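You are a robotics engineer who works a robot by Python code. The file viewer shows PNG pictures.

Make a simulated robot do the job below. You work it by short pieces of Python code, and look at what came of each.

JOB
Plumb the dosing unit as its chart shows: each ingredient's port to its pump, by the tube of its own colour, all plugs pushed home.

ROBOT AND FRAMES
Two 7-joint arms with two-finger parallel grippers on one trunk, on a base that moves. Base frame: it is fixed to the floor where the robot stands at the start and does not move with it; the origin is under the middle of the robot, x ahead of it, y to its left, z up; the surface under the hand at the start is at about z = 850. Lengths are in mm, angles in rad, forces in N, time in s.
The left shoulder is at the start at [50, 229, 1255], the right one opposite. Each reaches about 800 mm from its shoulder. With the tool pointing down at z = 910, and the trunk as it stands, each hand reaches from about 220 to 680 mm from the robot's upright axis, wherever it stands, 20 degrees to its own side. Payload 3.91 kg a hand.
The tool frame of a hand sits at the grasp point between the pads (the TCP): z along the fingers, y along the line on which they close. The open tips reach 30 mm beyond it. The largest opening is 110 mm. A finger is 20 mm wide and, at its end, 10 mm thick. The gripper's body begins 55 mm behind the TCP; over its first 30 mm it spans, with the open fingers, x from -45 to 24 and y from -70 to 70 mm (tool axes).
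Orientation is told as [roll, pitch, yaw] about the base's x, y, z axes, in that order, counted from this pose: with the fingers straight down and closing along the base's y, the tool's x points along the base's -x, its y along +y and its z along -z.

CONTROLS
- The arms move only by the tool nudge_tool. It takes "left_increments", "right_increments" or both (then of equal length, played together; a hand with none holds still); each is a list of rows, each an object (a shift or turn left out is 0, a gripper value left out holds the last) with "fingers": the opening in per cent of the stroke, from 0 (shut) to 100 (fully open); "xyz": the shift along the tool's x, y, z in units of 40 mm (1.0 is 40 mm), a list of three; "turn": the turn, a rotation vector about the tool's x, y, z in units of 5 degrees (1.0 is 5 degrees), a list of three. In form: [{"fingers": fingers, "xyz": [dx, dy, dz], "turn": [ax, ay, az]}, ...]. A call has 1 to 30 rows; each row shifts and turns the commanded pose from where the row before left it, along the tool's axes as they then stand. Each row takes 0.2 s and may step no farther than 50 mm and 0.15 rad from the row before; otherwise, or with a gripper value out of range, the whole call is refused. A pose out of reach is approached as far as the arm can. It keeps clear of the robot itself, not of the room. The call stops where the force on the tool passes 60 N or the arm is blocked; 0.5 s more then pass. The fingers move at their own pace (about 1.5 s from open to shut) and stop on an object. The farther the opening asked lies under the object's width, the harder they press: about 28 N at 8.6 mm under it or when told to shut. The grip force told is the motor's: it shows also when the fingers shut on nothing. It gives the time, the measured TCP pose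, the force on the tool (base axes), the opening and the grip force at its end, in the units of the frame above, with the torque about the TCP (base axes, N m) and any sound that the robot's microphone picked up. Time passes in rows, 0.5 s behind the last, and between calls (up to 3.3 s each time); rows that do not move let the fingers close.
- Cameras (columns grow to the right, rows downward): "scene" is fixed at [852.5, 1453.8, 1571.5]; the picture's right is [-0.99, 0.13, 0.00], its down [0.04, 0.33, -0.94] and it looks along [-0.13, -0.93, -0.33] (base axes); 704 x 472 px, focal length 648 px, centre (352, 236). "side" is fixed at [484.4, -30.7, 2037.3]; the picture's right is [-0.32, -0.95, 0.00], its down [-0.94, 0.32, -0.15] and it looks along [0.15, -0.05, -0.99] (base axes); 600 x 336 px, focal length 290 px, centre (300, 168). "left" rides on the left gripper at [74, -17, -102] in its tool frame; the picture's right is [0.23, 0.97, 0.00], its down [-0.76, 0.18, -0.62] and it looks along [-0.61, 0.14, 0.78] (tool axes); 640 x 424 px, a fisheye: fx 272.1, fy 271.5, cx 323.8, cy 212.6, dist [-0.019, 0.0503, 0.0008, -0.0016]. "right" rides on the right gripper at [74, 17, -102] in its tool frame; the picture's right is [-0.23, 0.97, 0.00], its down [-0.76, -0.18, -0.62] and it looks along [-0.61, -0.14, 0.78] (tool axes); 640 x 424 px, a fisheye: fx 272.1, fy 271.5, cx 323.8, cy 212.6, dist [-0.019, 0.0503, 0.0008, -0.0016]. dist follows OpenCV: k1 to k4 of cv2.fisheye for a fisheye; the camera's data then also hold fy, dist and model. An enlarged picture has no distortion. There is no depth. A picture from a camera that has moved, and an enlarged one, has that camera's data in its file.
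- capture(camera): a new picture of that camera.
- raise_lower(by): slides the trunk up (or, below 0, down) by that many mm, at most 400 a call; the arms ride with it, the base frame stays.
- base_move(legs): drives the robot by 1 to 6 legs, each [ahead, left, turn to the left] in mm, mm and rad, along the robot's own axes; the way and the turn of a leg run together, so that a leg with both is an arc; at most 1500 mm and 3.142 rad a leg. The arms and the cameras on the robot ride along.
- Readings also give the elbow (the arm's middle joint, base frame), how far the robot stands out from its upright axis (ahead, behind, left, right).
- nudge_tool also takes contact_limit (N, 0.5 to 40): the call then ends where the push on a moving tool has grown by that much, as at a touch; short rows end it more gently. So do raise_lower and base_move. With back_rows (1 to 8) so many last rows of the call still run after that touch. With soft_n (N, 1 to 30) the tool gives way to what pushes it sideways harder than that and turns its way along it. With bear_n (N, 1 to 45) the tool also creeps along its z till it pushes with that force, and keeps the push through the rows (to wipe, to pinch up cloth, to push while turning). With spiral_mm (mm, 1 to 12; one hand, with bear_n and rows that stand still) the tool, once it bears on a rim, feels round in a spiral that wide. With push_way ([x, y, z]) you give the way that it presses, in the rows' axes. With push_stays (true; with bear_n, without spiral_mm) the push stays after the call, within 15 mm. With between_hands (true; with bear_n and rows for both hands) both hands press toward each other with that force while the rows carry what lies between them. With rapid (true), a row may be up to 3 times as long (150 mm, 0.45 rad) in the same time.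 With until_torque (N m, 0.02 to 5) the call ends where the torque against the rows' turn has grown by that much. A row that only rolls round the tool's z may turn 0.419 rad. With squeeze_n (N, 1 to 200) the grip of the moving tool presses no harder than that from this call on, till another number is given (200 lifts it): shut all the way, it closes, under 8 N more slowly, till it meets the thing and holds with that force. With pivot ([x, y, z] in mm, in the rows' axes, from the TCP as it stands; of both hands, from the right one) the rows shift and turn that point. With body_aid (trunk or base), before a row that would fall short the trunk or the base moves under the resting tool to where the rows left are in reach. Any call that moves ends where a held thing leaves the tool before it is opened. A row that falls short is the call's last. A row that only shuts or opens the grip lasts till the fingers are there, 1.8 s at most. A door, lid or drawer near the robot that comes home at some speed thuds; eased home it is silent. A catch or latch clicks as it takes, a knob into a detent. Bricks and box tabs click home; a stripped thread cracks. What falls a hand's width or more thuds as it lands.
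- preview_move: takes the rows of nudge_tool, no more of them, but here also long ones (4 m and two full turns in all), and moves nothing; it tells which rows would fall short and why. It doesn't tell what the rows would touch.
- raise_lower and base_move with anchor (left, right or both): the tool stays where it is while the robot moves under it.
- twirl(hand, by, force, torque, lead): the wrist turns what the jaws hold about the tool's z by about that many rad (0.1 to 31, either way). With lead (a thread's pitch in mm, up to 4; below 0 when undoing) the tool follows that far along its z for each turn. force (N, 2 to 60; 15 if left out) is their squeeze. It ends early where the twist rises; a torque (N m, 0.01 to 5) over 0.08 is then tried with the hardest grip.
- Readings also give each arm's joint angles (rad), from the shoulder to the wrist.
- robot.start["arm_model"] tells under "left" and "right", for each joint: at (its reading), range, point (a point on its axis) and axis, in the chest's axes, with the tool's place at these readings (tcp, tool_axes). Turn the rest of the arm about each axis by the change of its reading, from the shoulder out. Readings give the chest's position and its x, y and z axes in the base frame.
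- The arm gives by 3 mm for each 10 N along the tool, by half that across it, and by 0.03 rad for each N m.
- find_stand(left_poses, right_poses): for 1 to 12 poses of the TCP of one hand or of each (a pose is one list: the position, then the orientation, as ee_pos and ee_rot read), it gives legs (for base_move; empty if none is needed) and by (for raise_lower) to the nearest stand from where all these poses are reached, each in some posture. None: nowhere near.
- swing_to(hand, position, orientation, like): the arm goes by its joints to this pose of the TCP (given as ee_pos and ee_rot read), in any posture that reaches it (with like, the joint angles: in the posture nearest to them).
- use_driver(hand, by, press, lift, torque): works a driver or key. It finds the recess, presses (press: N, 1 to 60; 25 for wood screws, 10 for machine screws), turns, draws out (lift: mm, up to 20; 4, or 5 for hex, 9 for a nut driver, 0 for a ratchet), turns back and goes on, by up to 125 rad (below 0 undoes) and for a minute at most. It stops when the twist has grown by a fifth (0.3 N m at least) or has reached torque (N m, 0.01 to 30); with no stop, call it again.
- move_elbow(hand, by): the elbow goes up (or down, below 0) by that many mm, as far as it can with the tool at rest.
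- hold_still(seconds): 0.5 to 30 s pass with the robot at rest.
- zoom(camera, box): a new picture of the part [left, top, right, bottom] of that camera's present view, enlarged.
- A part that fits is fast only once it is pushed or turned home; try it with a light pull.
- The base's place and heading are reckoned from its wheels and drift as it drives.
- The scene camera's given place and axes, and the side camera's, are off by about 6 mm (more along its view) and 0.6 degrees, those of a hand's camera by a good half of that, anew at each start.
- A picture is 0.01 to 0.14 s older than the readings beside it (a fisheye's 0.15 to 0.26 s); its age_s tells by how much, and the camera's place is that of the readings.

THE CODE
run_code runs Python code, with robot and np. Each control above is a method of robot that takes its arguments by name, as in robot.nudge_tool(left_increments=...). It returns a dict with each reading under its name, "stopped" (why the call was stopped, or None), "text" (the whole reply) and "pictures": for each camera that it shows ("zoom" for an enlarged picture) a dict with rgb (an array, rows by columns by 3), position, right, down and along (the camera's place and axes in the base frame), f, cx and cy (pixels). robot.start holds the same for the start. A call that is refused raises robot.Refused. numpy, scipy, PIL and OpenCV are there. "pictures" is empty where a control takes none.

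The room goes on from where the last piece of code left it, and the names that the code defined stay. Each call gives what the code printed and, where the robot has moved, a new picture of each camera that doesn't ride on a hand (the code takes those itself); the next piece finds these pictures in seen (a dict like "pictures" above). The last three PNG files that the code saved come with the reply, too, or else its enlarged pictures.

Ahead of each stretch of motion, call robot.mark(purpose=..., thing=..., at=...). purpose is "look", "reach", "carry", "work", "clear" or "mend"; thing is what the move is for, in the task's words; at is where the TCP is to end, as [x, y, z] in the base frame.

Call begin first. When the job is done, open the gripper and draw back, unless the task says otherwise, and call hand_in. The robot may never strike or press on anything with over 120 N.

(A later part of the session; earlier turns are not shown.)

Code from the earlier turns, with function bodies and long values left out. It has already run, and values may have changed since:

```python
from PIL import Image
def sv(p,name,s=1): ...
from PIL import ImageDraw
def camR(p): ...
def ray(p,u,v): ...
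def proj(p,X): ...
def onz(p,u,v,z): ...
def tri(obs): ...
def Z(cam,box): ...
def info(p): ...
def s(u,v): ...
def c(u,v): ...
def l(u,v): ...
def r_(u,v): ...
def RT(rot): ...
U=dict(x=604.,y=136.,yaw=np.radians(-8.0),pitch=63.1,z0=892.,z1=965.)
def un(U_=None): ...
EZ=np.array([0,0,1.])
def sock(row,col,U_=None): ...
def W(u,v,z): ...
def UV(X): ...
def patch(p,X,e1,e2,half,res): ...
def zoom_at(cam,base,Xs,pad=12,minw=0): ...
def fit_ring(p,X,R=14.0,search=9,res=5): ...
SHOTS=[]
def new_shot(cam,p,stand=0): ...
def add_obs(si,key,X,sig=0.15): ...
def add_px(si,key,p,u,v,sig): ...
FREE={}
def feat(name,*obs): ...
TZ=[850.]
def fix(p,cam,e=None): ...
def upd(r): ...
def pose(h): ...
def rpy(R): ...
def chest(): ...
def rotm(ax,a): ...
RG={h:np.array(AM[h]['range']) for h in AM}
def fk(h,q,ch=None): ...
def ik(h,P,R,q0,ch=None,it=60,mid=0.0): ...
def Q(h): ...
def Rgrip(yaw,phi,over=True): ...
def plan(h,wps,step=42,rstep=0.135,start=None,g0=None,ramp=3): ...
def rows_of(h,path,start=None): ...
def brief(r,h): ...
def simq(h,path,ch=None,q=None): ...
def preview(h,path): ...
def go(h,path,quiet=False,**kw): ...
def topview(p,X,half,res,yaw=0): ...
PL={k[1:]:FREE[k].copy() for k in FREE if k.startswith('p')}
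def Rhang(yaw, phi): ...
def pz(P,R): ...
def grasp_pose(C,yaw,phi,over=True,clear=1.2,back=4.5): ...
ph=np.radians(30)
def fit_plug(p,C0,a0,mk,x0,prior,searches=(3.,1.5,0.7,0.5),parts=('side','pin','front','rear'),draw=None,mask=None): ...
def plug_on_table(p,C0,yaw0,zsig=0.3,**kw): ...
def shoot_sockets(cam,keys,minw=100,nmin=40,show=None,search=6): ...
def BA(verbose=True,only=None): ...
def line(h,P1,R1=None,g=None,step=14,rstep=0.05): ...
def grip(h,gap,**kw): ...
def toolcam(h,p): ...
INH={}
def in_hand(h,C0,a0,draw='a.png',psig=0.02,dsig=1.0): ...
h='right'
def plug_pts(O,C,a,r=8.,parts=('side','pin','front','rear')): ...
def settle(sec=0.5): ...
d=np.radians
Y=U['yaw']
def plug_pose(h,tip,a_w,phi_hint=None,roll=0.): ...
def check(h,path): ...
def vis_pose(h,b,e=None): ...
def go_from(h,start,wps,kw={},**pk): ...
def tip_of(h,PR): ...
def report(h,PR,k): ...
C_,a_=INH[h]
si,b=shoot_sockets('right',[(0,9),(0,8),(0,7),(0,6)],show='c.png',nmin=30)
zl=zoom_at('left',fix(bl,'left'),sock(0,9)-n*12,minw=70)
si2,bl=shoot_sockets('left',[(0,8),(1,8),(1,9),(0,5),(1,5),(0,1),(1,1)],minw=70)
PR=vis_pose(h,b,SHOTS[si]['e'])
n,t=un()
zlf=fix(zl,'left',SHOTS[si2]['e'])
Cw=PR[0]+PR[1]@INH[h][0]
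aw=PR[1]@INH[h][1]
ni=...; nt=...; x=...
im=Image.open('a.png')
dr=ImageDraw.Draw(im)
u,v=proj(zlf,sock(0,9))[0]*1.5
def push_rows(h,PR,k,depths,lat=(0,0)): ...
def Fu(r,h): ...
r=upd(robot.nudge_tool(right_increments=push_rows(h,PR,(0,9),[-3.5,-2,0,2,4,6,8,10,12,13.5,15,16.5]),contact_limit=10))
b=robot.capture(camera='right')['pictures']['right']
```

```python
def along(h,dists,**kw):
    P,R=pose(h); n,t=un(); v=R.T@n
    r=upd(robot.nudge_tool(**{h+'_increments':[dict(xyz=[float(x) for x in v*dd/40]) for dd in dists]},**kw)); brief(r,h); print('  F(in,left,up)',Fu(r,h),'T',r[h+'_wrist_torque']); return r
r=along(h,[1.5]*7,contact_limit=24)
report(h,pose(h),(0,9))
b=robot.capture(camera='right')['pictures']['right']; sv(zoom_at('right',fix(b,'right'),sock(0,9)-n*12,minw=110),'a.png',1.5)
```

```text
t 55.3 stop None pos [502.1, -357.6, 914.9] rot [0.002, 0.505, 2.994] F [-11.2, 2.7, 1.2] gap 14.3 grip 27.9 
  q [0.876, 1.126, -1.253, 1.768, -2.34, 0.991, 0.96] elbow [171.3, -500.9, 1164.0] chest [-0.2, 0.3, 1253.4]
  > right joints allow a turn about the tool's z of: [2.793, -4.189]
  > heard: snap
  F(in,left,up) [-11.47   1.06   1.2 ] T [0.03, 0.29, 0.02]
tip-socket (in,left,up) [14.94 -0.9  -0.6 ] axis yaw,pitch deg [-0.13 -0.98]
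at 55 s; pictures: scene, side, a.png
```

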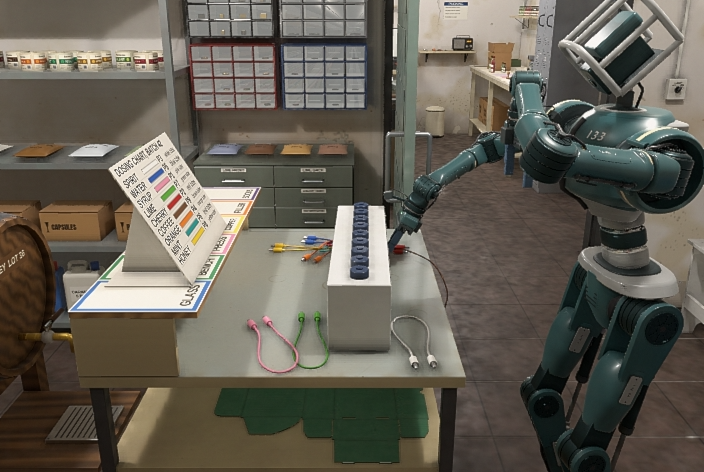

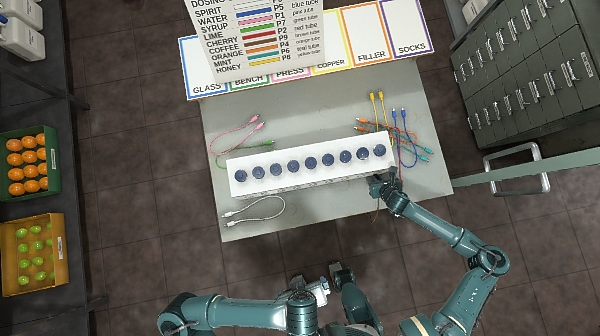

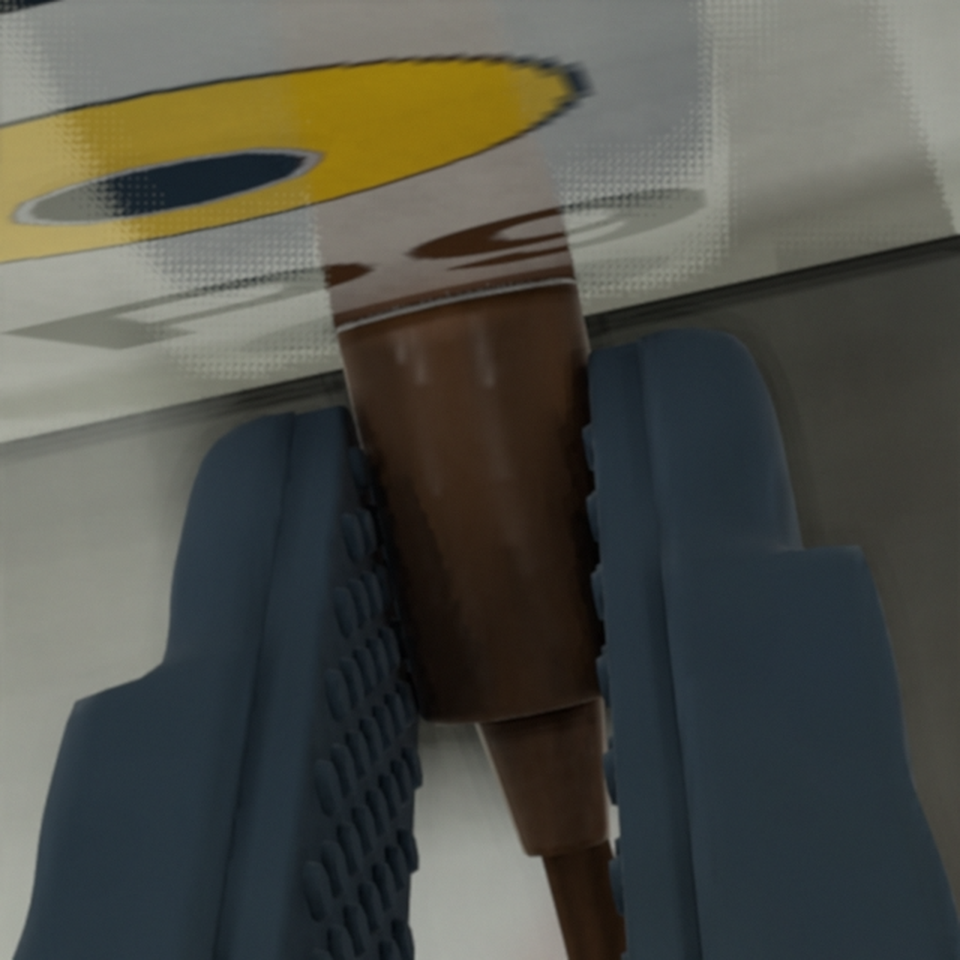

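```python
r=along(h,[-3,-3,-1.5,0]); report(h,pose(h),(0,9))
b=robot.capture(camera='right')['pictures']['right']; sv(zoom_at('right',fix(b,'right'),sock(0,9)-n*12,minw=110),'a.png',1.)
```

```text
t 57.0 stop None pos [501.8, -357.6, 914.7] rot [0.0, 0.518, 2.994] F [2.6, 3.0, -3.4] gap 14.3 grip 27.3 
  q [0.867, 1.134, -1.251, 1.784, -2.361, 0.981, 0.977] elbow [166.9, -503.5, 1159.9] chest [0.1, -0.7, 1254.1]
  > right joints allow a turn about the tool's z of: [2.793, -4.189]
  F(in,left,up) [ 2.14  3.34 -3.4 ] T [0.03, 0.05, 0.07]
tip-socket (in,left,up) [14.94 -0.86 -0.23] axis yaw,pitch deg [-0.08 -0.24]
at 57 s; pictures: scene, side, a.png
```

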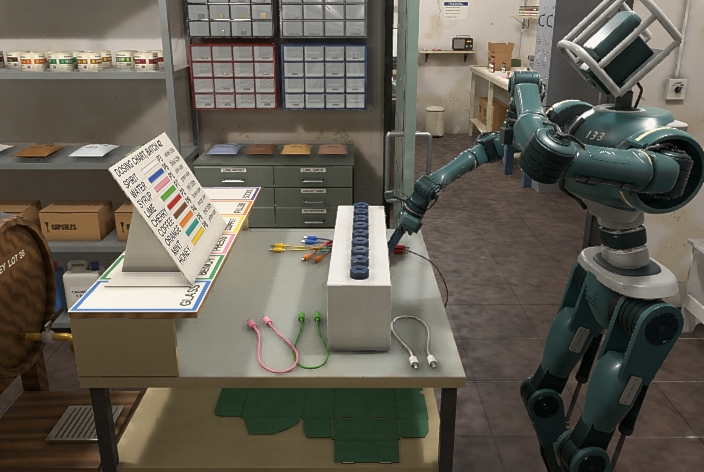

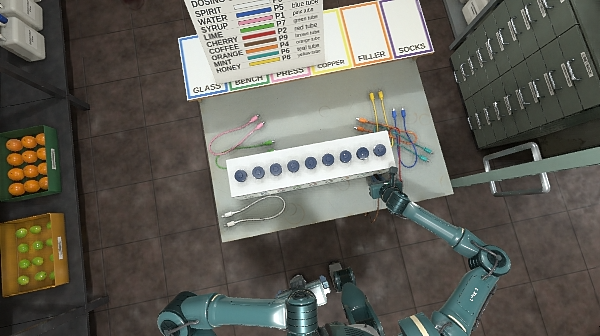

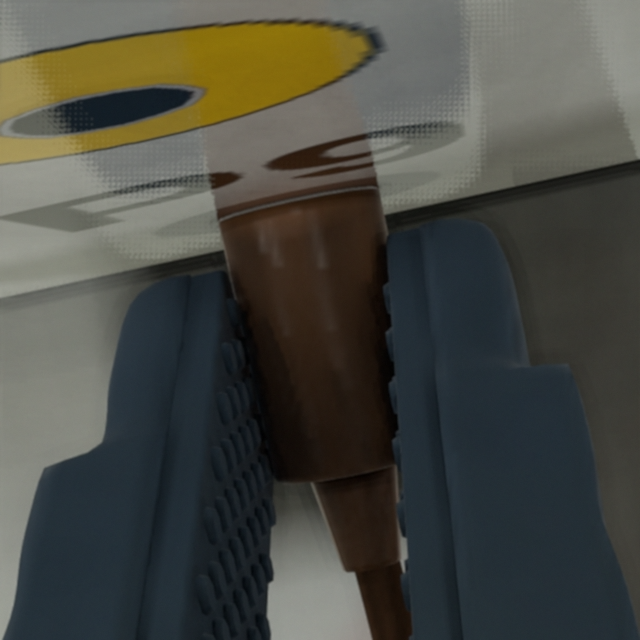

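```python
def release(h,wps,gap=32,**pk):
    P,R=pose(h); n,t=un()
    path=[(P+n*0.8,R,gap),(P+n*0.8,R,gap)]+plan(h,[(P-R[:,2]*38-n*4,R,gap)]+wps,start=(P+n*0.8,R),**pk)
    return path
park_r=(np.array([345,-420,1120.]),Rgrip(d(10),d(35)))
path=release('right',[park_r],step=36)
if check('right',path):
    robot.mark(purpose='clear',thing='brown plug in pump P9',at=[float(v) for v in park_r[0]])
    r=go('right',path); settle()
    b=robot.capture(camera='right')['pictures']['right']; sv(b,'a.png',1.5)
    bl=robot.capture(camera='left')['pictures']['left']; sv(zoom_at('left',fix(bl,'left'),np.array([sock(0,9),W(-190,-504,480)]),pad=30),'b.png',1.5)
    sv(Z('scene',[380,200,560,420]),'c.png',1.5)
import time
```

```text
preview 12 rows: every row is in reach
 t 60.5 stop None pos [342.4, -418.8, 1120.4] rot [0.004, 0.609, -2.965] F [0.7, 0.2, 0.2] gap 32.3 grip 0.1 
  q [1.052, 2.033, -1.114, 2.321, -1.545, 0.808, 0.213] elbow [-52.3, -514.2, 1322.6] chest [-0.4, -0.7, 1254.3]
  > right joints allow a turn about the tool's z of: [2.793, -3.142]
  err [-2.6  1.2  0.4] [-3.6  1.3 -0.2]
at 61 s; pictures: scene, side, a.png, b.png, c.png
```

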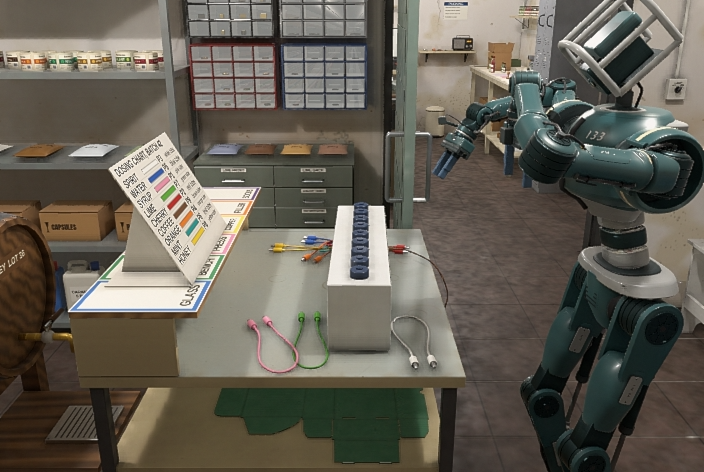

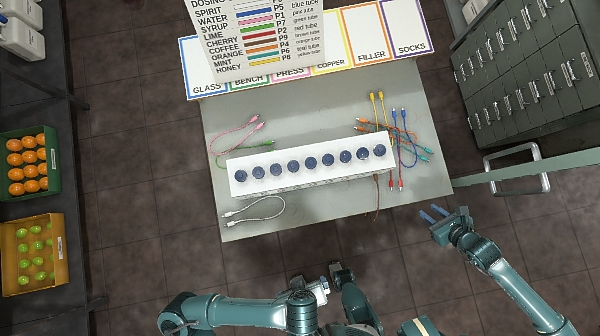

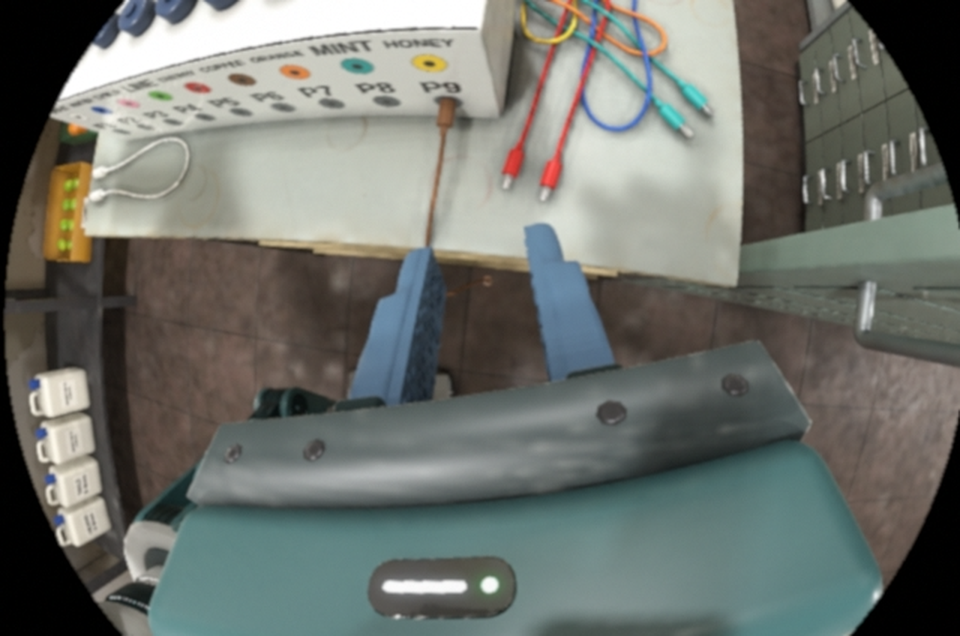

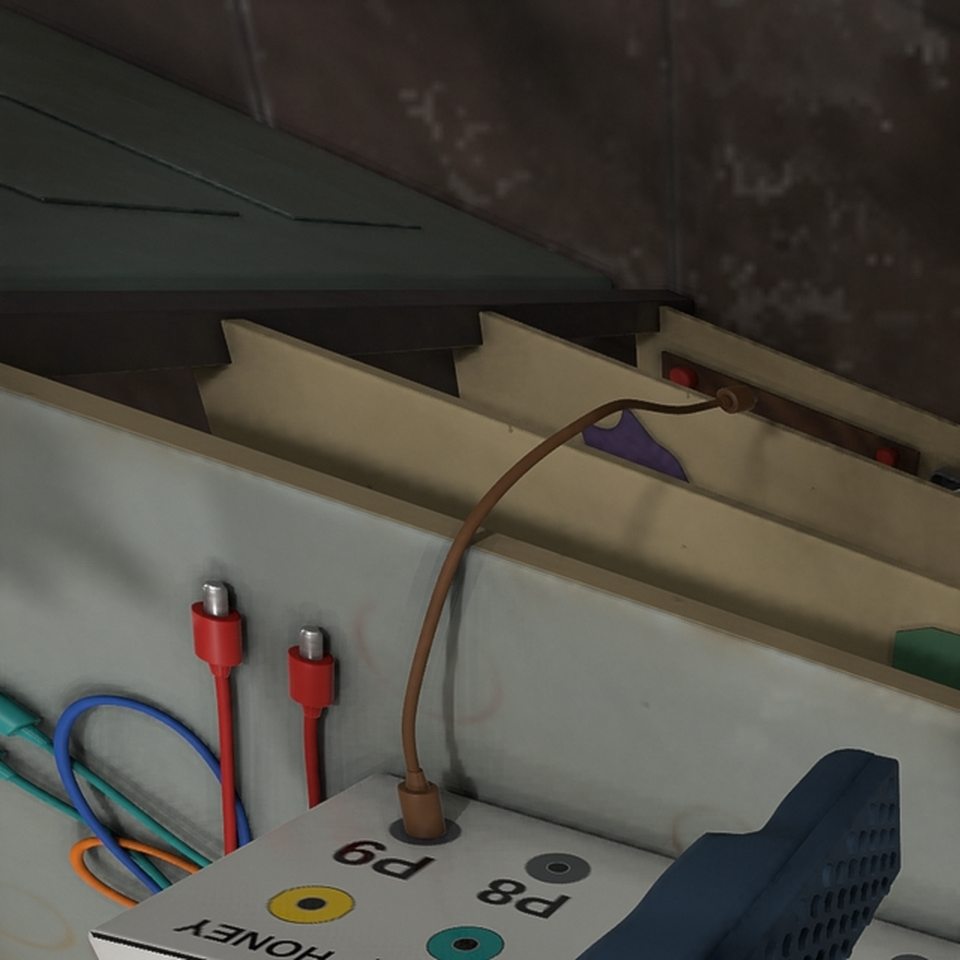

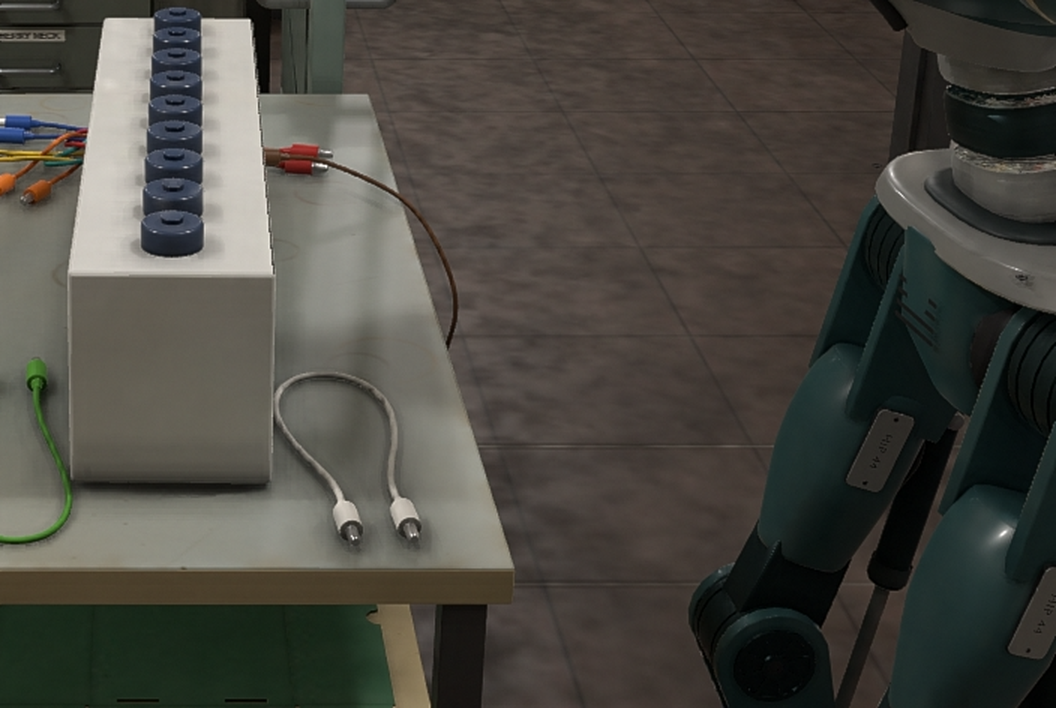

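```python
b=robot.capture(camera='right')['pictures']['right']; bl=robot.capture(camera='left')['pictures']['left']
zr=Z('right',[280,150,370,240]); sv(zr,'a.png',1.2)
zl=zoom_at('left',fix(bl,'left'),W(-190,-504,500),minw=70); sv(zl,'b.png',1.2)
hL='left'; Pg,Rg=grasp_pose(np.array([531,249.6,858]),d(88),ph); hov=Pg+EZ*45
for via in ([Rgrip(d(150),d(12))],):
    path=plan(hL,[(np.array([420,130,1110.]),via[0],32),(hov+[-8,-10,50],Rgrip(d(98),d(28))),(hov,Rg)])
    check(hL,path)
    for o in simq(hL,path)[::3]: print(o[0],round(o[1],1),o[3][3])
```

```text
preview 16 rows: left hand would fall short: row 10, 11, 12, 13, 14, 15, 16 (row 10: joint 7 at its end (1 is at the shoulder); short by 22.0 mm and 0.105 rad; another posture of the arm reaches the last pose; with body_aid the robot looks for a place from which the rows are in reach)
[ 1.96  0.41 -1.41  2.06 -1.09  1.67 -1.47] 0.0 [ 319.07  335.31 1367.99]
[ 1.95  0.54 -1.69  1.93 -1.15  1.59 -2.06] 0.0 [ 307.91  370.88 1354.51]
[ 1.79  0.54 -1.79  1.68 -1.29  1.67 -2.66] 0.0 [ 320.01  372.89 1310.19]
[ 1.71  0.51 -1.85  1.7  -1.52  1.69 -2.83] 43.4 [ 328.15  364.43 1286.34]
[ 1.77  0.35 -2.08  1.75 -1.52  1.69 -2.83] 115.1 [ 343.36  319.75 1302.87]
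[ 1.77  0.21 -2.23  1.77 -1.52  1.69 -2.83] 162.9 [ 352.78  280.09 1302.31]
at 61 s; pictures: scene, side, a.png, b.png
```

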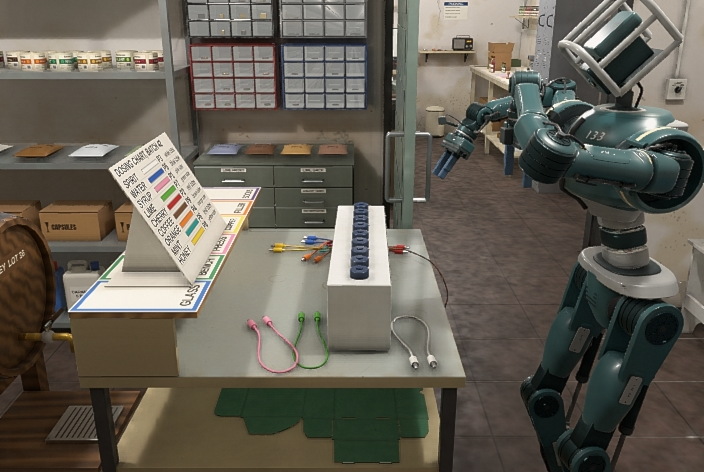

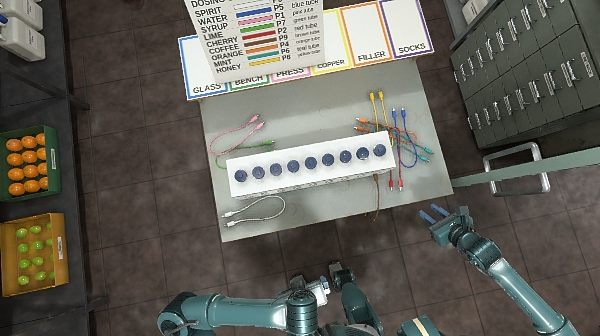

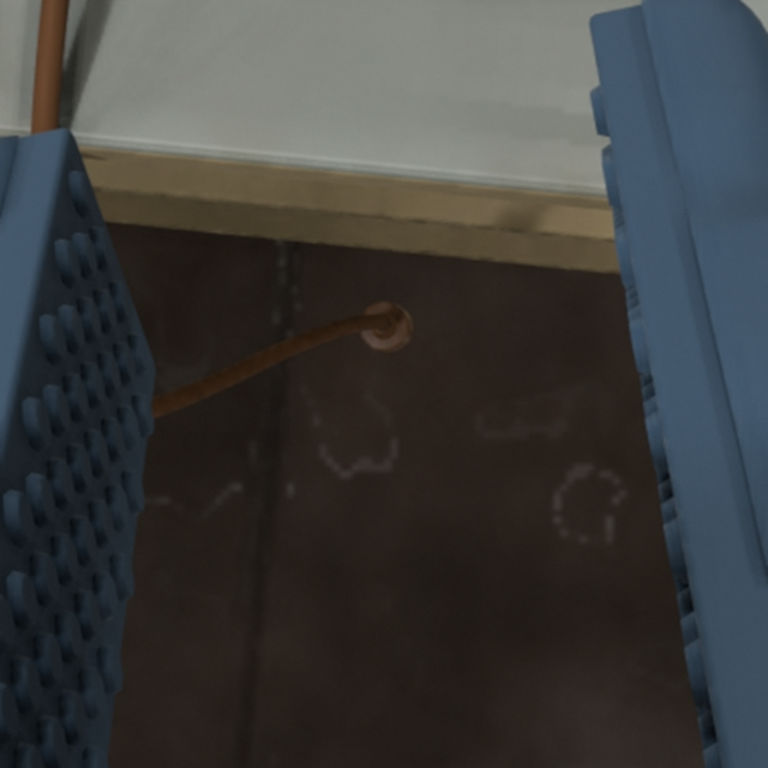

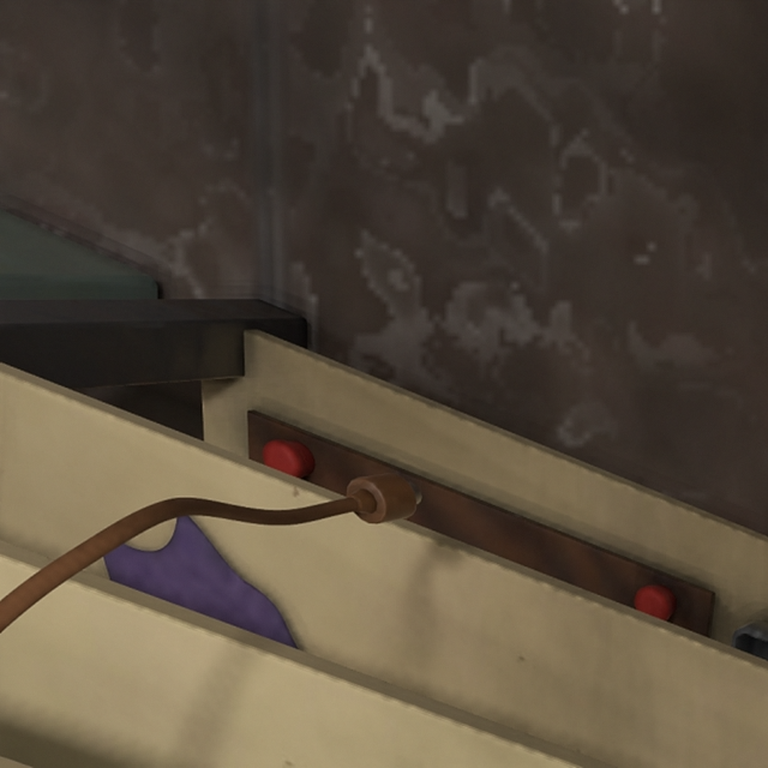

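```python
X,e=tri([(fix(zr,'right'),387/1.2,327/1.2),(fix(zl,'left'),383/1.2,499/1.2)]); print('brown free end',X,UV(X),e)
def simpath(h,paths,ch=None,q=None,every=4):
    q=Q(h) if q is None else q
    for nm,path in paths:
        o=simq(h,path,ch,q); q=o[-1][0]; qs=np.array([x[0] for x in o]); el=np.array([x[3][3] for x in o])
        mg=np.minimum(qs-RG[h][:,0],RG[h][:,1]-qs).min(0)
        print(nm,len(path),'maxerr %.1f'%max(x[1] for x in o),'end q',q,'margin',mg,'elbow x',el[:,0].min().round(),el[:,0].max().round(),'y',el[:,1].min().round(),el[:,1].max().round(),'z',el[:,2].min().round())
    return q
for over in (True,False):
    Pg,Rg=grasp_pose(np.array([531,249.6,858]),d(88),ph,over); hov=Pg+EZ*45
    if over: w=[(np.array([380,90,1160.]),Rgrip(d(-80),0),32),(np.array([470,170,1070.]),Rgrip(d(20),d(10))),(hov+[-8,-10,50],Rgrip(d(75),d(28))),(hov,Rg)]
    else: w=[(np.array([430,140,1100.]),Rgrip(d(50),d(15),False),32),(hov+[-8,-10,50],Rgrip(d(80),d(28),False)),(hov,Rg)]
    p1=plan(hL,w); p2=plan(hL,[(Pg,Rg)],start=p1[-1][:2])
    p3=plan(hL,[(Pg+[-3,-12,90],Rg),(np.array([520,170,1170.]),Rgrip(d(55),d(48),over)),(np.array([510,130,1375.]),Rgrip(d(25),d(66),over)),(W(-120,-126,1385),Rgrip(Y,d(66),over))],start=(Pg,Rg))
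    p4=plan(hL,[(W(-135,-126,1250),Rgrip(Y,d(42),over)),(W(-125,-126,960),Rgrip(Y,d(30),over)),(W(-28,-126,915),Rgrip(Y,d(30),over))],start=p3[-1][:2])
    simpath(hL,[('reach',p1),('down',p2),('lift',p3),('in',p4)]); check(hL,p1+p2+p3+p4)
```

```text
brown free end [ 364.22 -351.58  507.6 ] [-165.57 -519.5   507.6 ] [1.3, 1.3]
reach 38 maxerr 0.0 end q [ 1.42  0.43 -1.87  1.29 -1.95  1.6   2.48] margin [0.82 0.79 0.68 0.45 0.92 0.34 0.52] elbow x 292.0 335.0 y 330.0 419.0 z 1204.0
down 3 maxerr 0.0 end q [ 1.31  0.39 -1.84  1.19 -2.02  1.54  2.47] margin [1.58 0.79 0.71 1.15 0.84 0.42 0.52] elbow x 333.0 335.0 y 331.0 340.0 z 1173.0
lift 19 maxerr 0.0 end q [ 2.28  0.48 -1.58  1.99 -2.    1.41  1.46] margin [0.55 0.73 0.5  0.52 0.85 0.28 0.5 ] elbow x 248.0 339.0 y 313.0 358.0 z 1180.0
in 15 maxerr 0.0 end q [ 1.34  0.26 -1.82  1.41 -2.28  1.03  1.3 ] margin [0.7  0.66 0.69 0.42 0.51 0.59 1.37] elbow x 268.0 346.0 y 290.0 355.0 z 1181.0
preview 75 rows: every row is in reach
reach 15 maxerr 0.0 end q [ 1.47  0.42 -1.95  1.29 -1.88  1.55 -0.64] margin [0.86 0.8  0.6  0.44 0.98 0.34 1.62] elbow x 295.0 339.0 y 333.0 382.0 z 1216.0
down 3 maxerr 0.0 end q [ 1.36  0.38 -1.93  1.19 -1.95  1.5  -0.66] margin [1.53 0.78 0.62 1.15 0.91 0.47 2.35] elbow x 337.0 339.0 y 327.0 336.0 z 1185.0
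lift 19 maxerr 0.0 end q [ 2.3   0.48 -1.6   1.99 -1.99  1.39 -1.67] margin [0.54 0.72 0.48 0.52 0.87 0.3  1.33] elbow x 246.0 341.0 y 310.0 358.0 z 1193.0
in 15 maxerr 0.0 end q [ 1.38  0.25 -1.88  1.41 -2.25  1.   -1.81] margin [0.68 0.65 0.64 0.42 0.53 0.6  1.19] elbow x 265.0 349.0 y 287.0 355.0 z 1191.0
preview 52 rows: every row is in reach
at 61 s; pictures: scene, side
```

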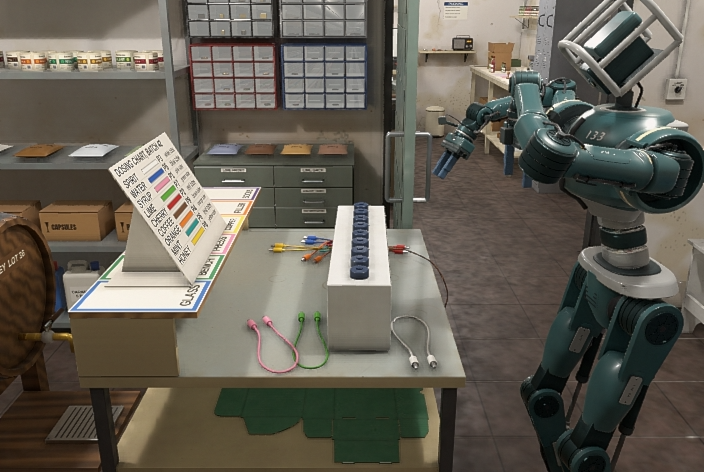

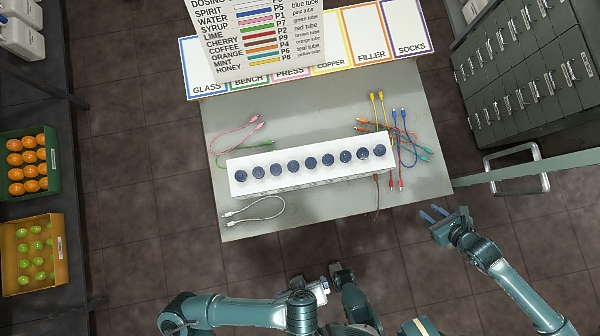

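```python
h='left'; over=False
Pg,Rg=grasp_pose(np.array([531,249.6,858]),d(88),ph,over); hov=Pg+EZ*40
path=plan(h,[(np.array([430,140,1100.]),Rgrip(d(50),d(15),False),32),(hov+[-8,-10,50],Rgrip(d(80),d(28),False)),(hov,Rg)])
robot.mark(purpose='reach',thing='white tube plug',at=[float(v) for v in Pg])
r=go(h,path); settle()
si,b=shoot_sockets('left',[(0,1),(1,1),(0,2),(1,2)],show='c.png'); sv(b,'b.png',1.5)
z=zoom_at(h,fix(b,h),PL['whiteB'],minw=110)
C,yw=plug_on_table(fix(z,h),np.array([531,249.6,858]),d(88),draw='a.png')
```

```text
t 64.5 stop None pos [531.4, 235.9, 921.3] rot [0.002, -0.525, 1.536] F [-0.5, 0.6, -0.8] gap 32.0 grip 0.1 
  q [1.435, 0.421, -1.911, 1.272, -1.916, 1.562, -0.658] elbow [336.7, 335.9, 1207.9] chest [0.7, -0.4, 1253.9]
  > left joints allow a turn about the tool's z of: [2.269, -4.014]
  err [ 0.93  1.45 -0.99] [1.5 1.7 1.1]
plug [531.33 250.27 859.31] yaw 88.2 inl 46 / 56
at 65 s; pictures: scene, side, b.png, a.png
```

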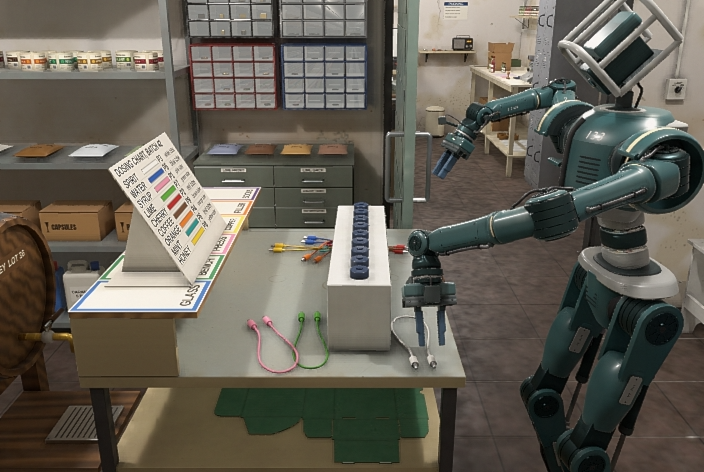

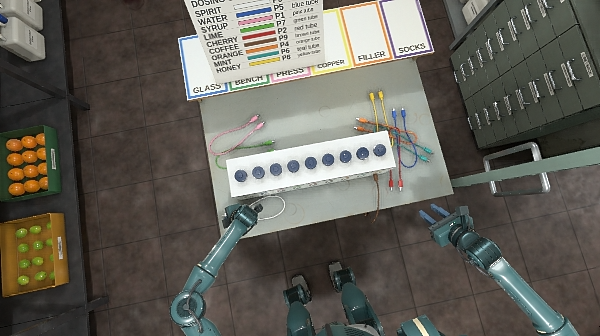

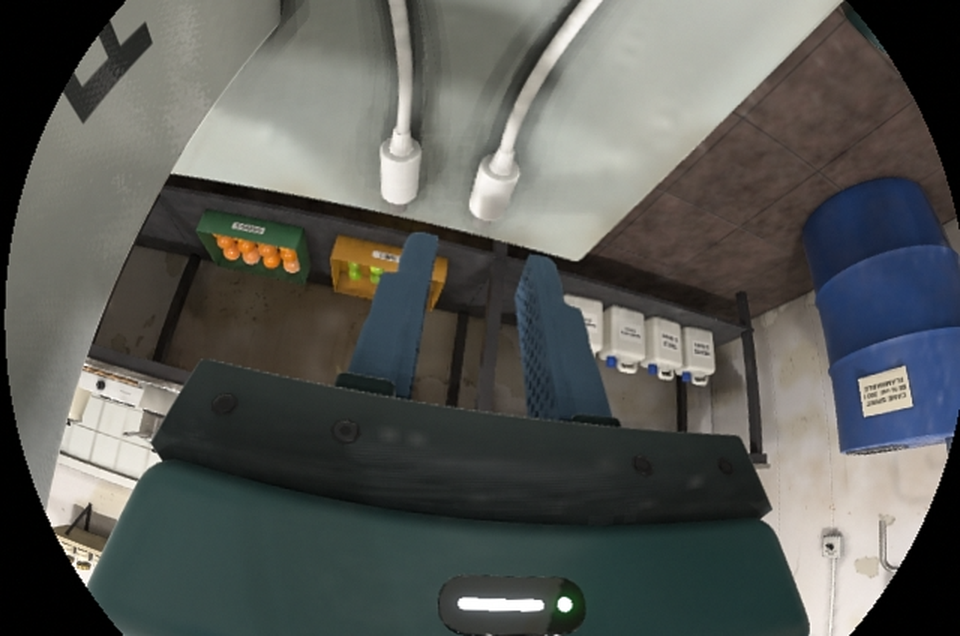

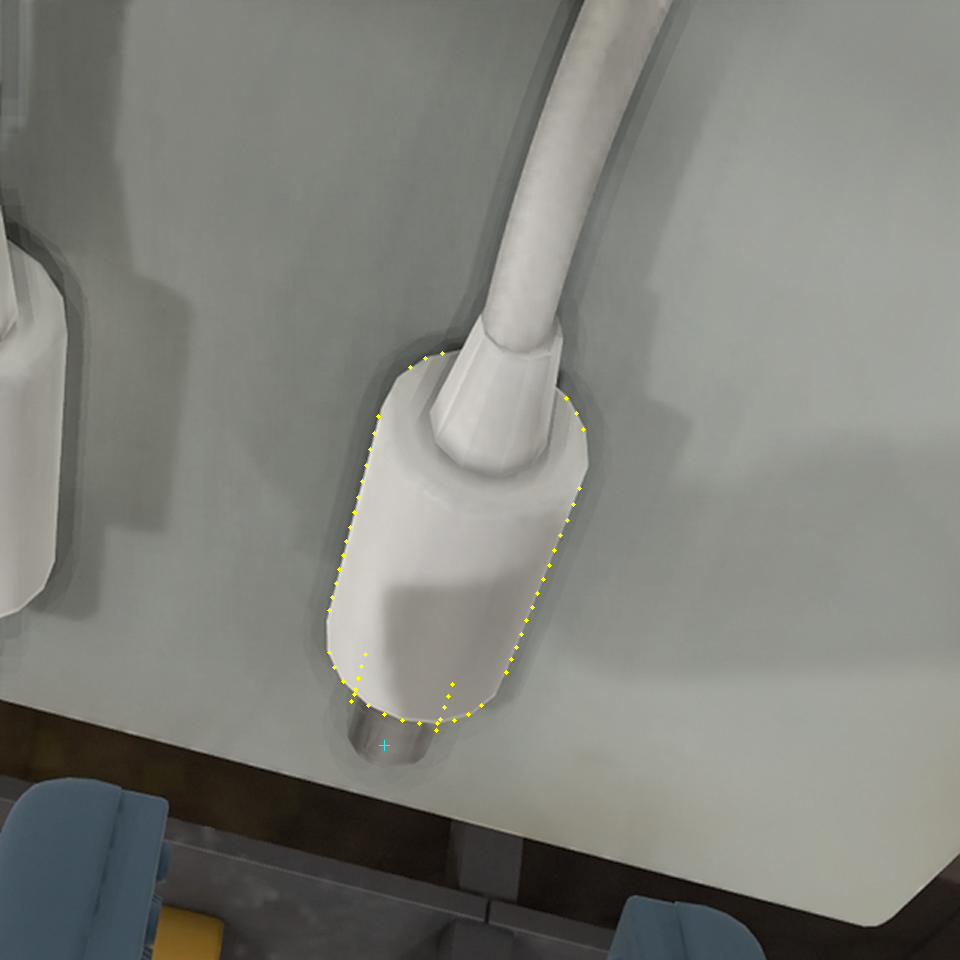

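```python
C,yw=plug_on_table(fix(z,h),C,yw,zsig=20)
u,v=proj(fix(z,h),C)[0]; add_px(si,'pwhiteB',z,u,v,0.2)
BA()
C2,yw=plug_on_table(fix(z,h,SHOTS[si]['e']),C,yw,zsig=20); print(FREE['pwhiteB'])
def in_hand(h,C0,a0,draw='a.png',free_up=False,psig=0.02,free_ax=True,parts=('side','pin','front','rear')):
    b=robot.capture(camera=h)['pictures'][h]; bt=toolcam(h,b)
    z=zoom_at(h,bt,np.array([C0-22*a0,C0+32*a0]),pad=8,minw=110); zt=toolcam(h,z)
    up=np.cross(a0,[0,1.,0]); up/=np.linalg.norm(up); k=1. if free_up else 0.
    def mk(x):
        a=a0+up*k*x[3]/50+np.array([0,1.,0])*x[4]/50; return C0+a0*x[0]+np.array([0,1.,0])*x[1]+up*k*x[2],a/np.linalg.norm(a),8.
    x,C,a,ni,nt=fit_plug(zt,C0,a0,mk,np.zeros(5),lambda x:[x[0]/4,x[1]/0.7,x[2]/3,x[3]/50/psig,x[4]/50/0.02],draw=draw,parts=parts,mask=(lambda P,L:L!=0 or (P-C0)@a0>8) if a0[0]>0 else None)
    print('in hand',C,a,'d(ax,lat,down)',x[:3],'pitch,yaw deg',np.degrees(x[3:]/50),'inl',ni,'/',nt); INH[h]=(C,a); return C,a
def pick(h,C,yw,ph,over,PR,clear=1.2,back=4.5):
    Pg,Rg=grasp_pose(C,yw,ph,over,clear=clear,back=back)
    r=go_from(h,PR,[(Pg,Rg)],kw=dict(contact_limit=5),step=14,rstep=0.05,ramp=2)
    if r['stopped']: return None
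    grip(h,0); P,R=pose(h); a=np.array([np.cos(yw),np.sin(yw),0]); print('  vs plan',P-Pg)
    C0=R.T@(np.r_[C[:2],TZ[0]+8]-P); a0=R.T@a; C0[1]=0; a0[1]=0; a0/=np.linalg.norm(a0)
    return in_hand(h,C0,a0)
PR=vis_pose(h,b,SHOTS[si]['e'])
pick(h,C2,yw,ph,False,PR)
```

```text
plug [531.33 250.23 859.34] yaw 88.2 inl 46 / 56
left [ 1.82 -2.33  0.15  2.62  3.28  4.6 ] sd [0.74 0.96 0.98 1.59 1.47 1.44]
right [-0.02 -0.03  0.    0.79  4.49  1.69] sd [0.5  0.64 0.9  1.46 1.21 1.6 ]
U {'x': 603.4875, 'y': 139.5375, 'yaw': -0.145, 'pitch': 63.1981, 'z0': 891.9087, 'z1': 965.1099} table 850.14 sd [0.13 1.02 0.95 0.93] [0.73 0.91 1.53] rms 0.38
last e [ 0.25 -0.2  -0.07  0.17  0.19  0.06]
plug [530.21 249.26 859.46] yaw 88.1 inl 47 / 56
[530.08 250.32 858.55]
 t 66.9 stop None pos [529.0, 232.8, 884.1] rot [0.003, -0.523, 1.534] F [-0.5, -1.0, 0.2] gap 32.0 grip 0.0 
  q [1.363, 0.384, -1.93, 1.203, -1.946, 1.501, -0.649] elbow [334.7, 325.5, 1183.0] chest [0.7, -0.3, 1253.9]
  > left joints allow a turn about the tool's z of: [2.269, -4.014]
 t 67.5 stop None pos [528.6, 232.6, 882.5] rot [0.003, -0.523, 1.534] F [0.0, 0.1, 0.9] gap 14.4 grip 28.0 
  q [1.363, 0.384, -1.93, 1.204, -1.946, 1.503, -0.646] elbow [334.7, 325.5, 1183.0] chest [0.7, -0.4, 1253.9]
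  > left joints allow a turn about the tool's z of: [2.269, -4.014]
  vs plan [-1.11 -1.51  0.18]
in hand [-3.81  0.38 30.32] [-0.87 -0.04  0.5 ] d(ax,lat,down) [1.73 0.38 0.  ] pitch,yaw deg [ 0.   -2.19] inl 29 / 56
at 67 s; pictures: scene, side, a.png
```

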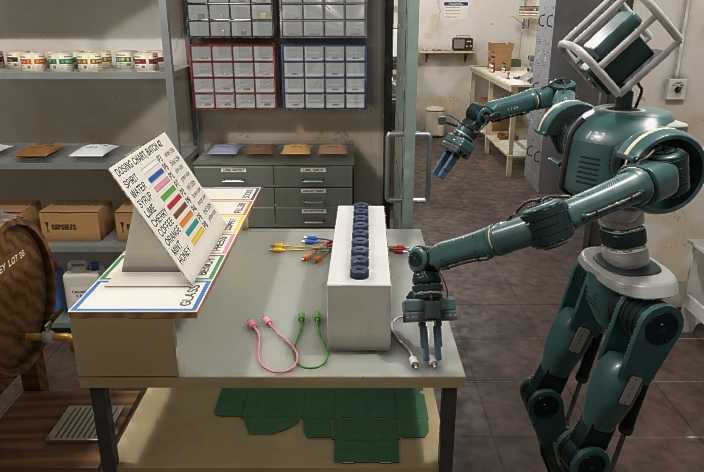

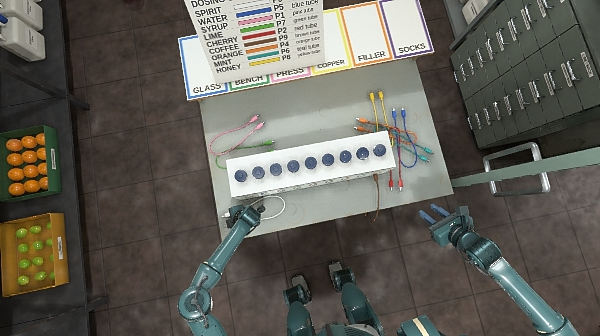

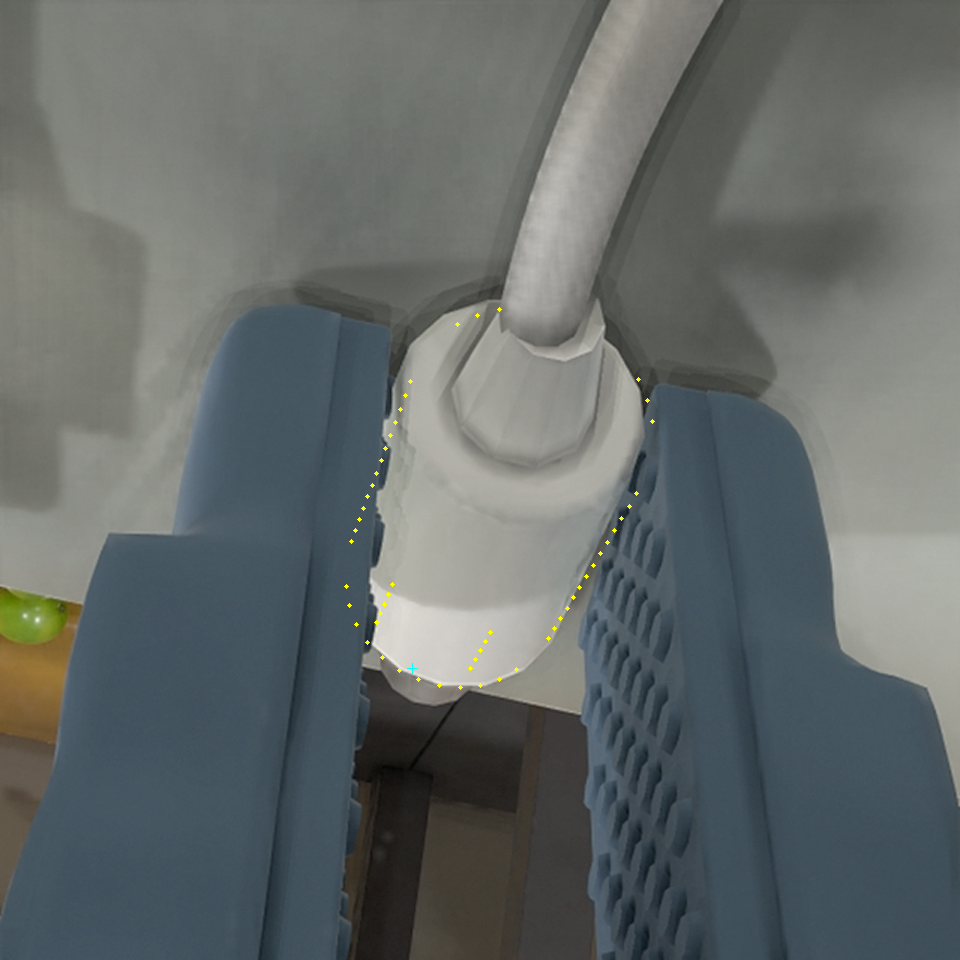

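```python
def in_hand(h,C0,a0,draw='a.png',free_up=False,psig=0.02,parts=None,searches=(2.,1.2,0.7,0.5)):
    b=robot.capture(camera=h)['pictures'][h]; bt=toolcam(h,b)
    z=zoom_at(h,bt,np.array([C0-22*a0,C0+32*a0]),pad=8,minw=110); zt=toolcam(h,z)
    up=np.cross(a0,[0,1.,0]); up/=np.linalg.norm(up); k=1. if free_up else 0.; ov=a0[0]>0; sg=1 if h=='right' else -1
    def mk(x):
        a=a0+up*k*x[3]/50+np.array([0,1.,0])*x[4]/50*(1 if ov else 0); return C0+a0*x[0]+np.array([0,1.,0])*x[1]+up*k*x[2],a/np.linalg.norm(a),8.
    mask=(lambda P,L:(L!=0 or (P-C0)@a0>9) and not(L==3 and P[1]*sg>3.5)) if ov else (lambda P,L:L in(2,3) and (P[1]*sg<3.5 if L==2 else abs(P[1])<6.5))
    x,C,a,ni,nt=fit_plug(zt,C0,a0,mk,np.zeros(5),lambda x:[x[0]/4,x[1]/0.7,x[2]/3,x[3]/50/psig,x[4]/50/0.02],draw=draw,mask=mask,searches=searches)
    print('in hand',C,a,'d(ax,lat,down)',x[:3],'pitch,yaw deg',np.degrees(x[3:]/50),'inl',ni,'/',nt); INH[h]=(C,a); return C,a
P,R=pose(h); a=np.array([np.cos(yw),np.sin(yw),0]); C0=R.T@(np.r_[FREE['pwhiteB'][:2],TZ[0]+8]-P); a0=R.T@a; C0[1]=0; a0[1]=0; a0/=np.linalg.norm(a0); print(C0)
in_hand(h,C0,a0)
Y=U['yaw']; n,t=un(); vP=-2*U['pitch']
Pp,Rp=plug_pose(h,sock(0,3)-n*45+EZ*4,n)
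p3=plan(h,[(P+[-2,-12,90],R),(np.array([525,185,1170.]),Rgrip(d(58),d(48),over)),(np.array([525,150,1378.]),Rgrip(d(28),d(66),over)),(W(-128,vP,1385),Rgrip(Y,d(62),over))],step=30,ramp=4)
p4=plan(h,[(W(-135,vP,1230),Rgrip(Y,d(42),over)),(Pp+EZ*45-n*34,Rp),(Pp,Rp)],start=p3[-1][:2],step=34)
simpath(h,[('lift',p3),('in',p4)]); check(h,p3+p4)
```

```text
[-3.22  0.   29.98]
in hand [-3.59 -0.26 30.19] [-0.87  0.    0.5 ] d(ax,lat,down) [ 0.43 -0.26  0.  ] pitch,yaw deg [0. 0.] inl 7 / 56
lift 26 maxerr 0.0 end q [ 2.31  0.48 -1.57  1.98 -1.9   1.42 -1.71] margin [0.55 0.74 0.46 0.54 0.88 0.3  1.29] elbow x 248.0 341.0 y 315.0 364.0 z 1189.0
in 17 maxerr 0.0 end q [ 1.39  0.34 -1.9   1.7  -2.37  1.12 -1.63] margin [0.67 0.75 0.65 0.42 0.5  0.59 1.3 ] elbow x 263.0 344.0 y 316.0 355.0 z 1194.0
preview 43 rows: every row is in reach
at 67 s; pictures: scene, side, a.png
```

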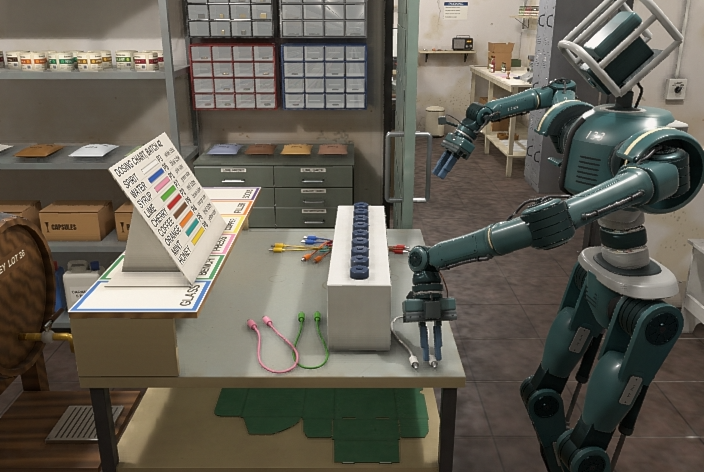

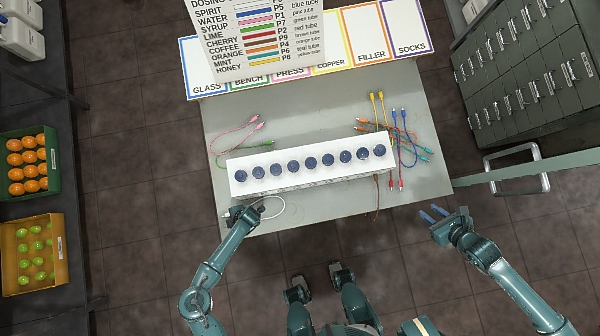

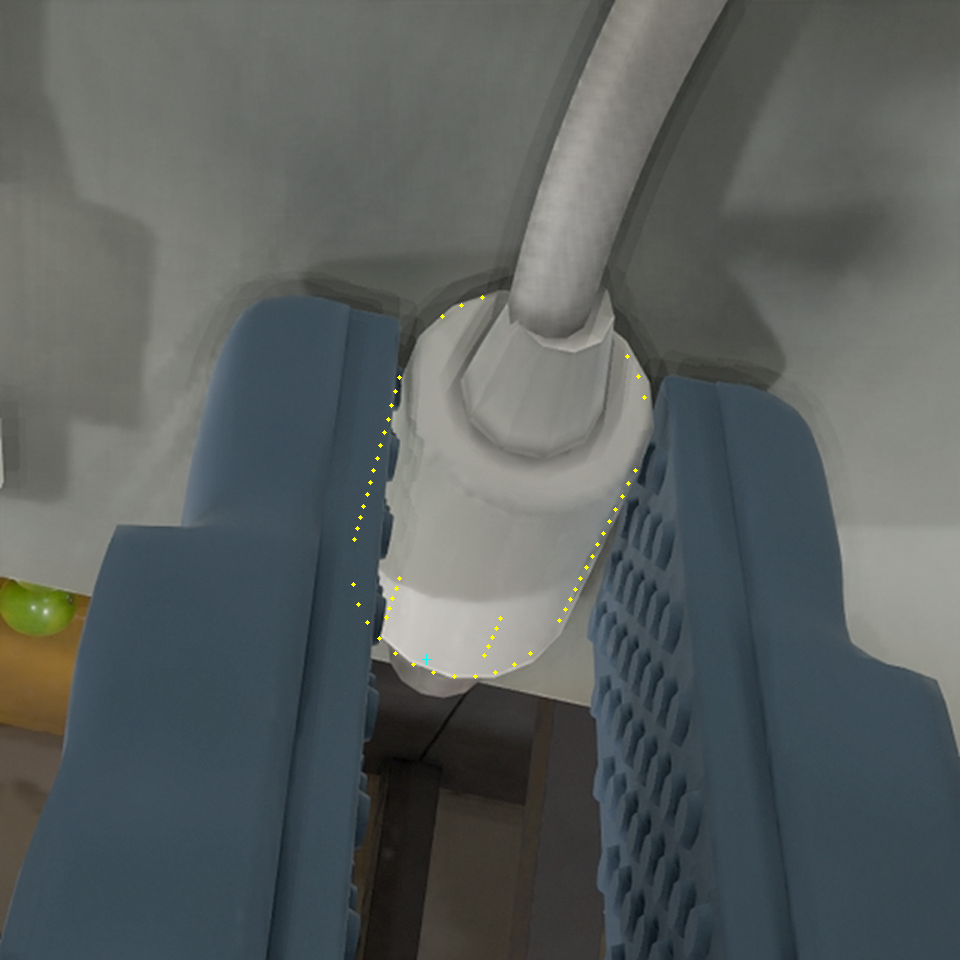

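```python
INH[h]=(INH[h][0]*[1,0,1],INH[h][1])
robot.mark(purpose='carry',thing='white tube plug to pump P3',at=[float(v) for v in Pp])
r=go(h,p3)
sv(Z('scene',[300,0,560,400]),'a.png',1.5)
r=go(h,plan(h,[(W(-135,vP,1230),Rgrip(Y,d(42),over)),(Pp+EZ*45-n*34,Rp),(Pp,Rp)],step=34)); settle()
si,b=shoot_sockets(h,[(0,3),(0,2),(0,4),(0,1),(0,5),(1,1),(1,5)],show='c.png'); sv(b,'b.png',1.5)
BA(); PR=vis_pose(h,b,SHOTS[si]['e']); report(h,PR,(0,3))
```

```text
t 73.0 stop None pos [456.8, 32.5, 1384.4] rot [-0.004, -1.082, -0.14] F [-0.6, 0.6, -0.7] gap 14.4 grip 28.2 
  q [2.407, 0.473, -1.672, 1.974, -1.848, 1.335, -1.682] elbow [239.0, 353.3, 1465.2] chest [0.7, -0.1, 1254.0]
  > left joints allow a turn about the tool's z of: [1.396, -5.061]
  err [-1.76 -0.47 -0.6 ] [-1.8  0.4  1.5]
 t 77.3 stop None pos [496.8, 29.1, 919.8] rot [0.01, -0.524, -0.152] F [-0.3, -0.4, -0.1] gap 14.3 grip 27.5 
  q [1.59, 0.251, -2.149, 1.7, -2.264, 0.967, -1.471] elbow [354.5, 288.4, 1248.2] chest [0.7, -0.4, 1253.7]
  > left joints allow a turn about the tool's z of: [1.92, -5.236]
  err [ 1.78  1.2  -0.47] [ 8.4 -2.3 -2. ]
left (0, 3) [-0.04 -0.88] 14.03 31 REJ
left (0, 2) [ 0.29 -0.84] 14.16 32 REJ
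left (0, 4) [ 0.5  -0.67] 14.21 70 
left (0, 1) [ 0.23 -0.87] 14.11 72 
left (0, 5) [ 0.77 -0.72] 14.22 72 
left (1, 1) none
left (1, 5) none
left [ 1.79 -2.63  0.46  2.32  3.18  4.42] sd [0.7  0.87 0.81 1.53 1.41 1.23]
right [-0.07  0.13 -0.03  0.88  4.49  1.71] sd [0.49 0.6  0.83 1.45 1.2  1.53]
U {'x': 603.2531, 'y': 139.1922, 'yaw': -0.1451, 'pitch': 63.1406, 'z0': 892.1365, 'z1': 965.2499} table 850.23 sd [0.1  0.91 0.87 0.91] [0.65 0.78 1.41] rms 0.37
last e [ 0.23 -0.15  0.27  0.19  0.39 -0.38]
tip-socket (in,left,up) [-43.87   2.88   3.57] axis yaw,pitch deg [-0.05  0.06]
at 81 s; pictures: scene, side, a.png, c.png, b.png
```

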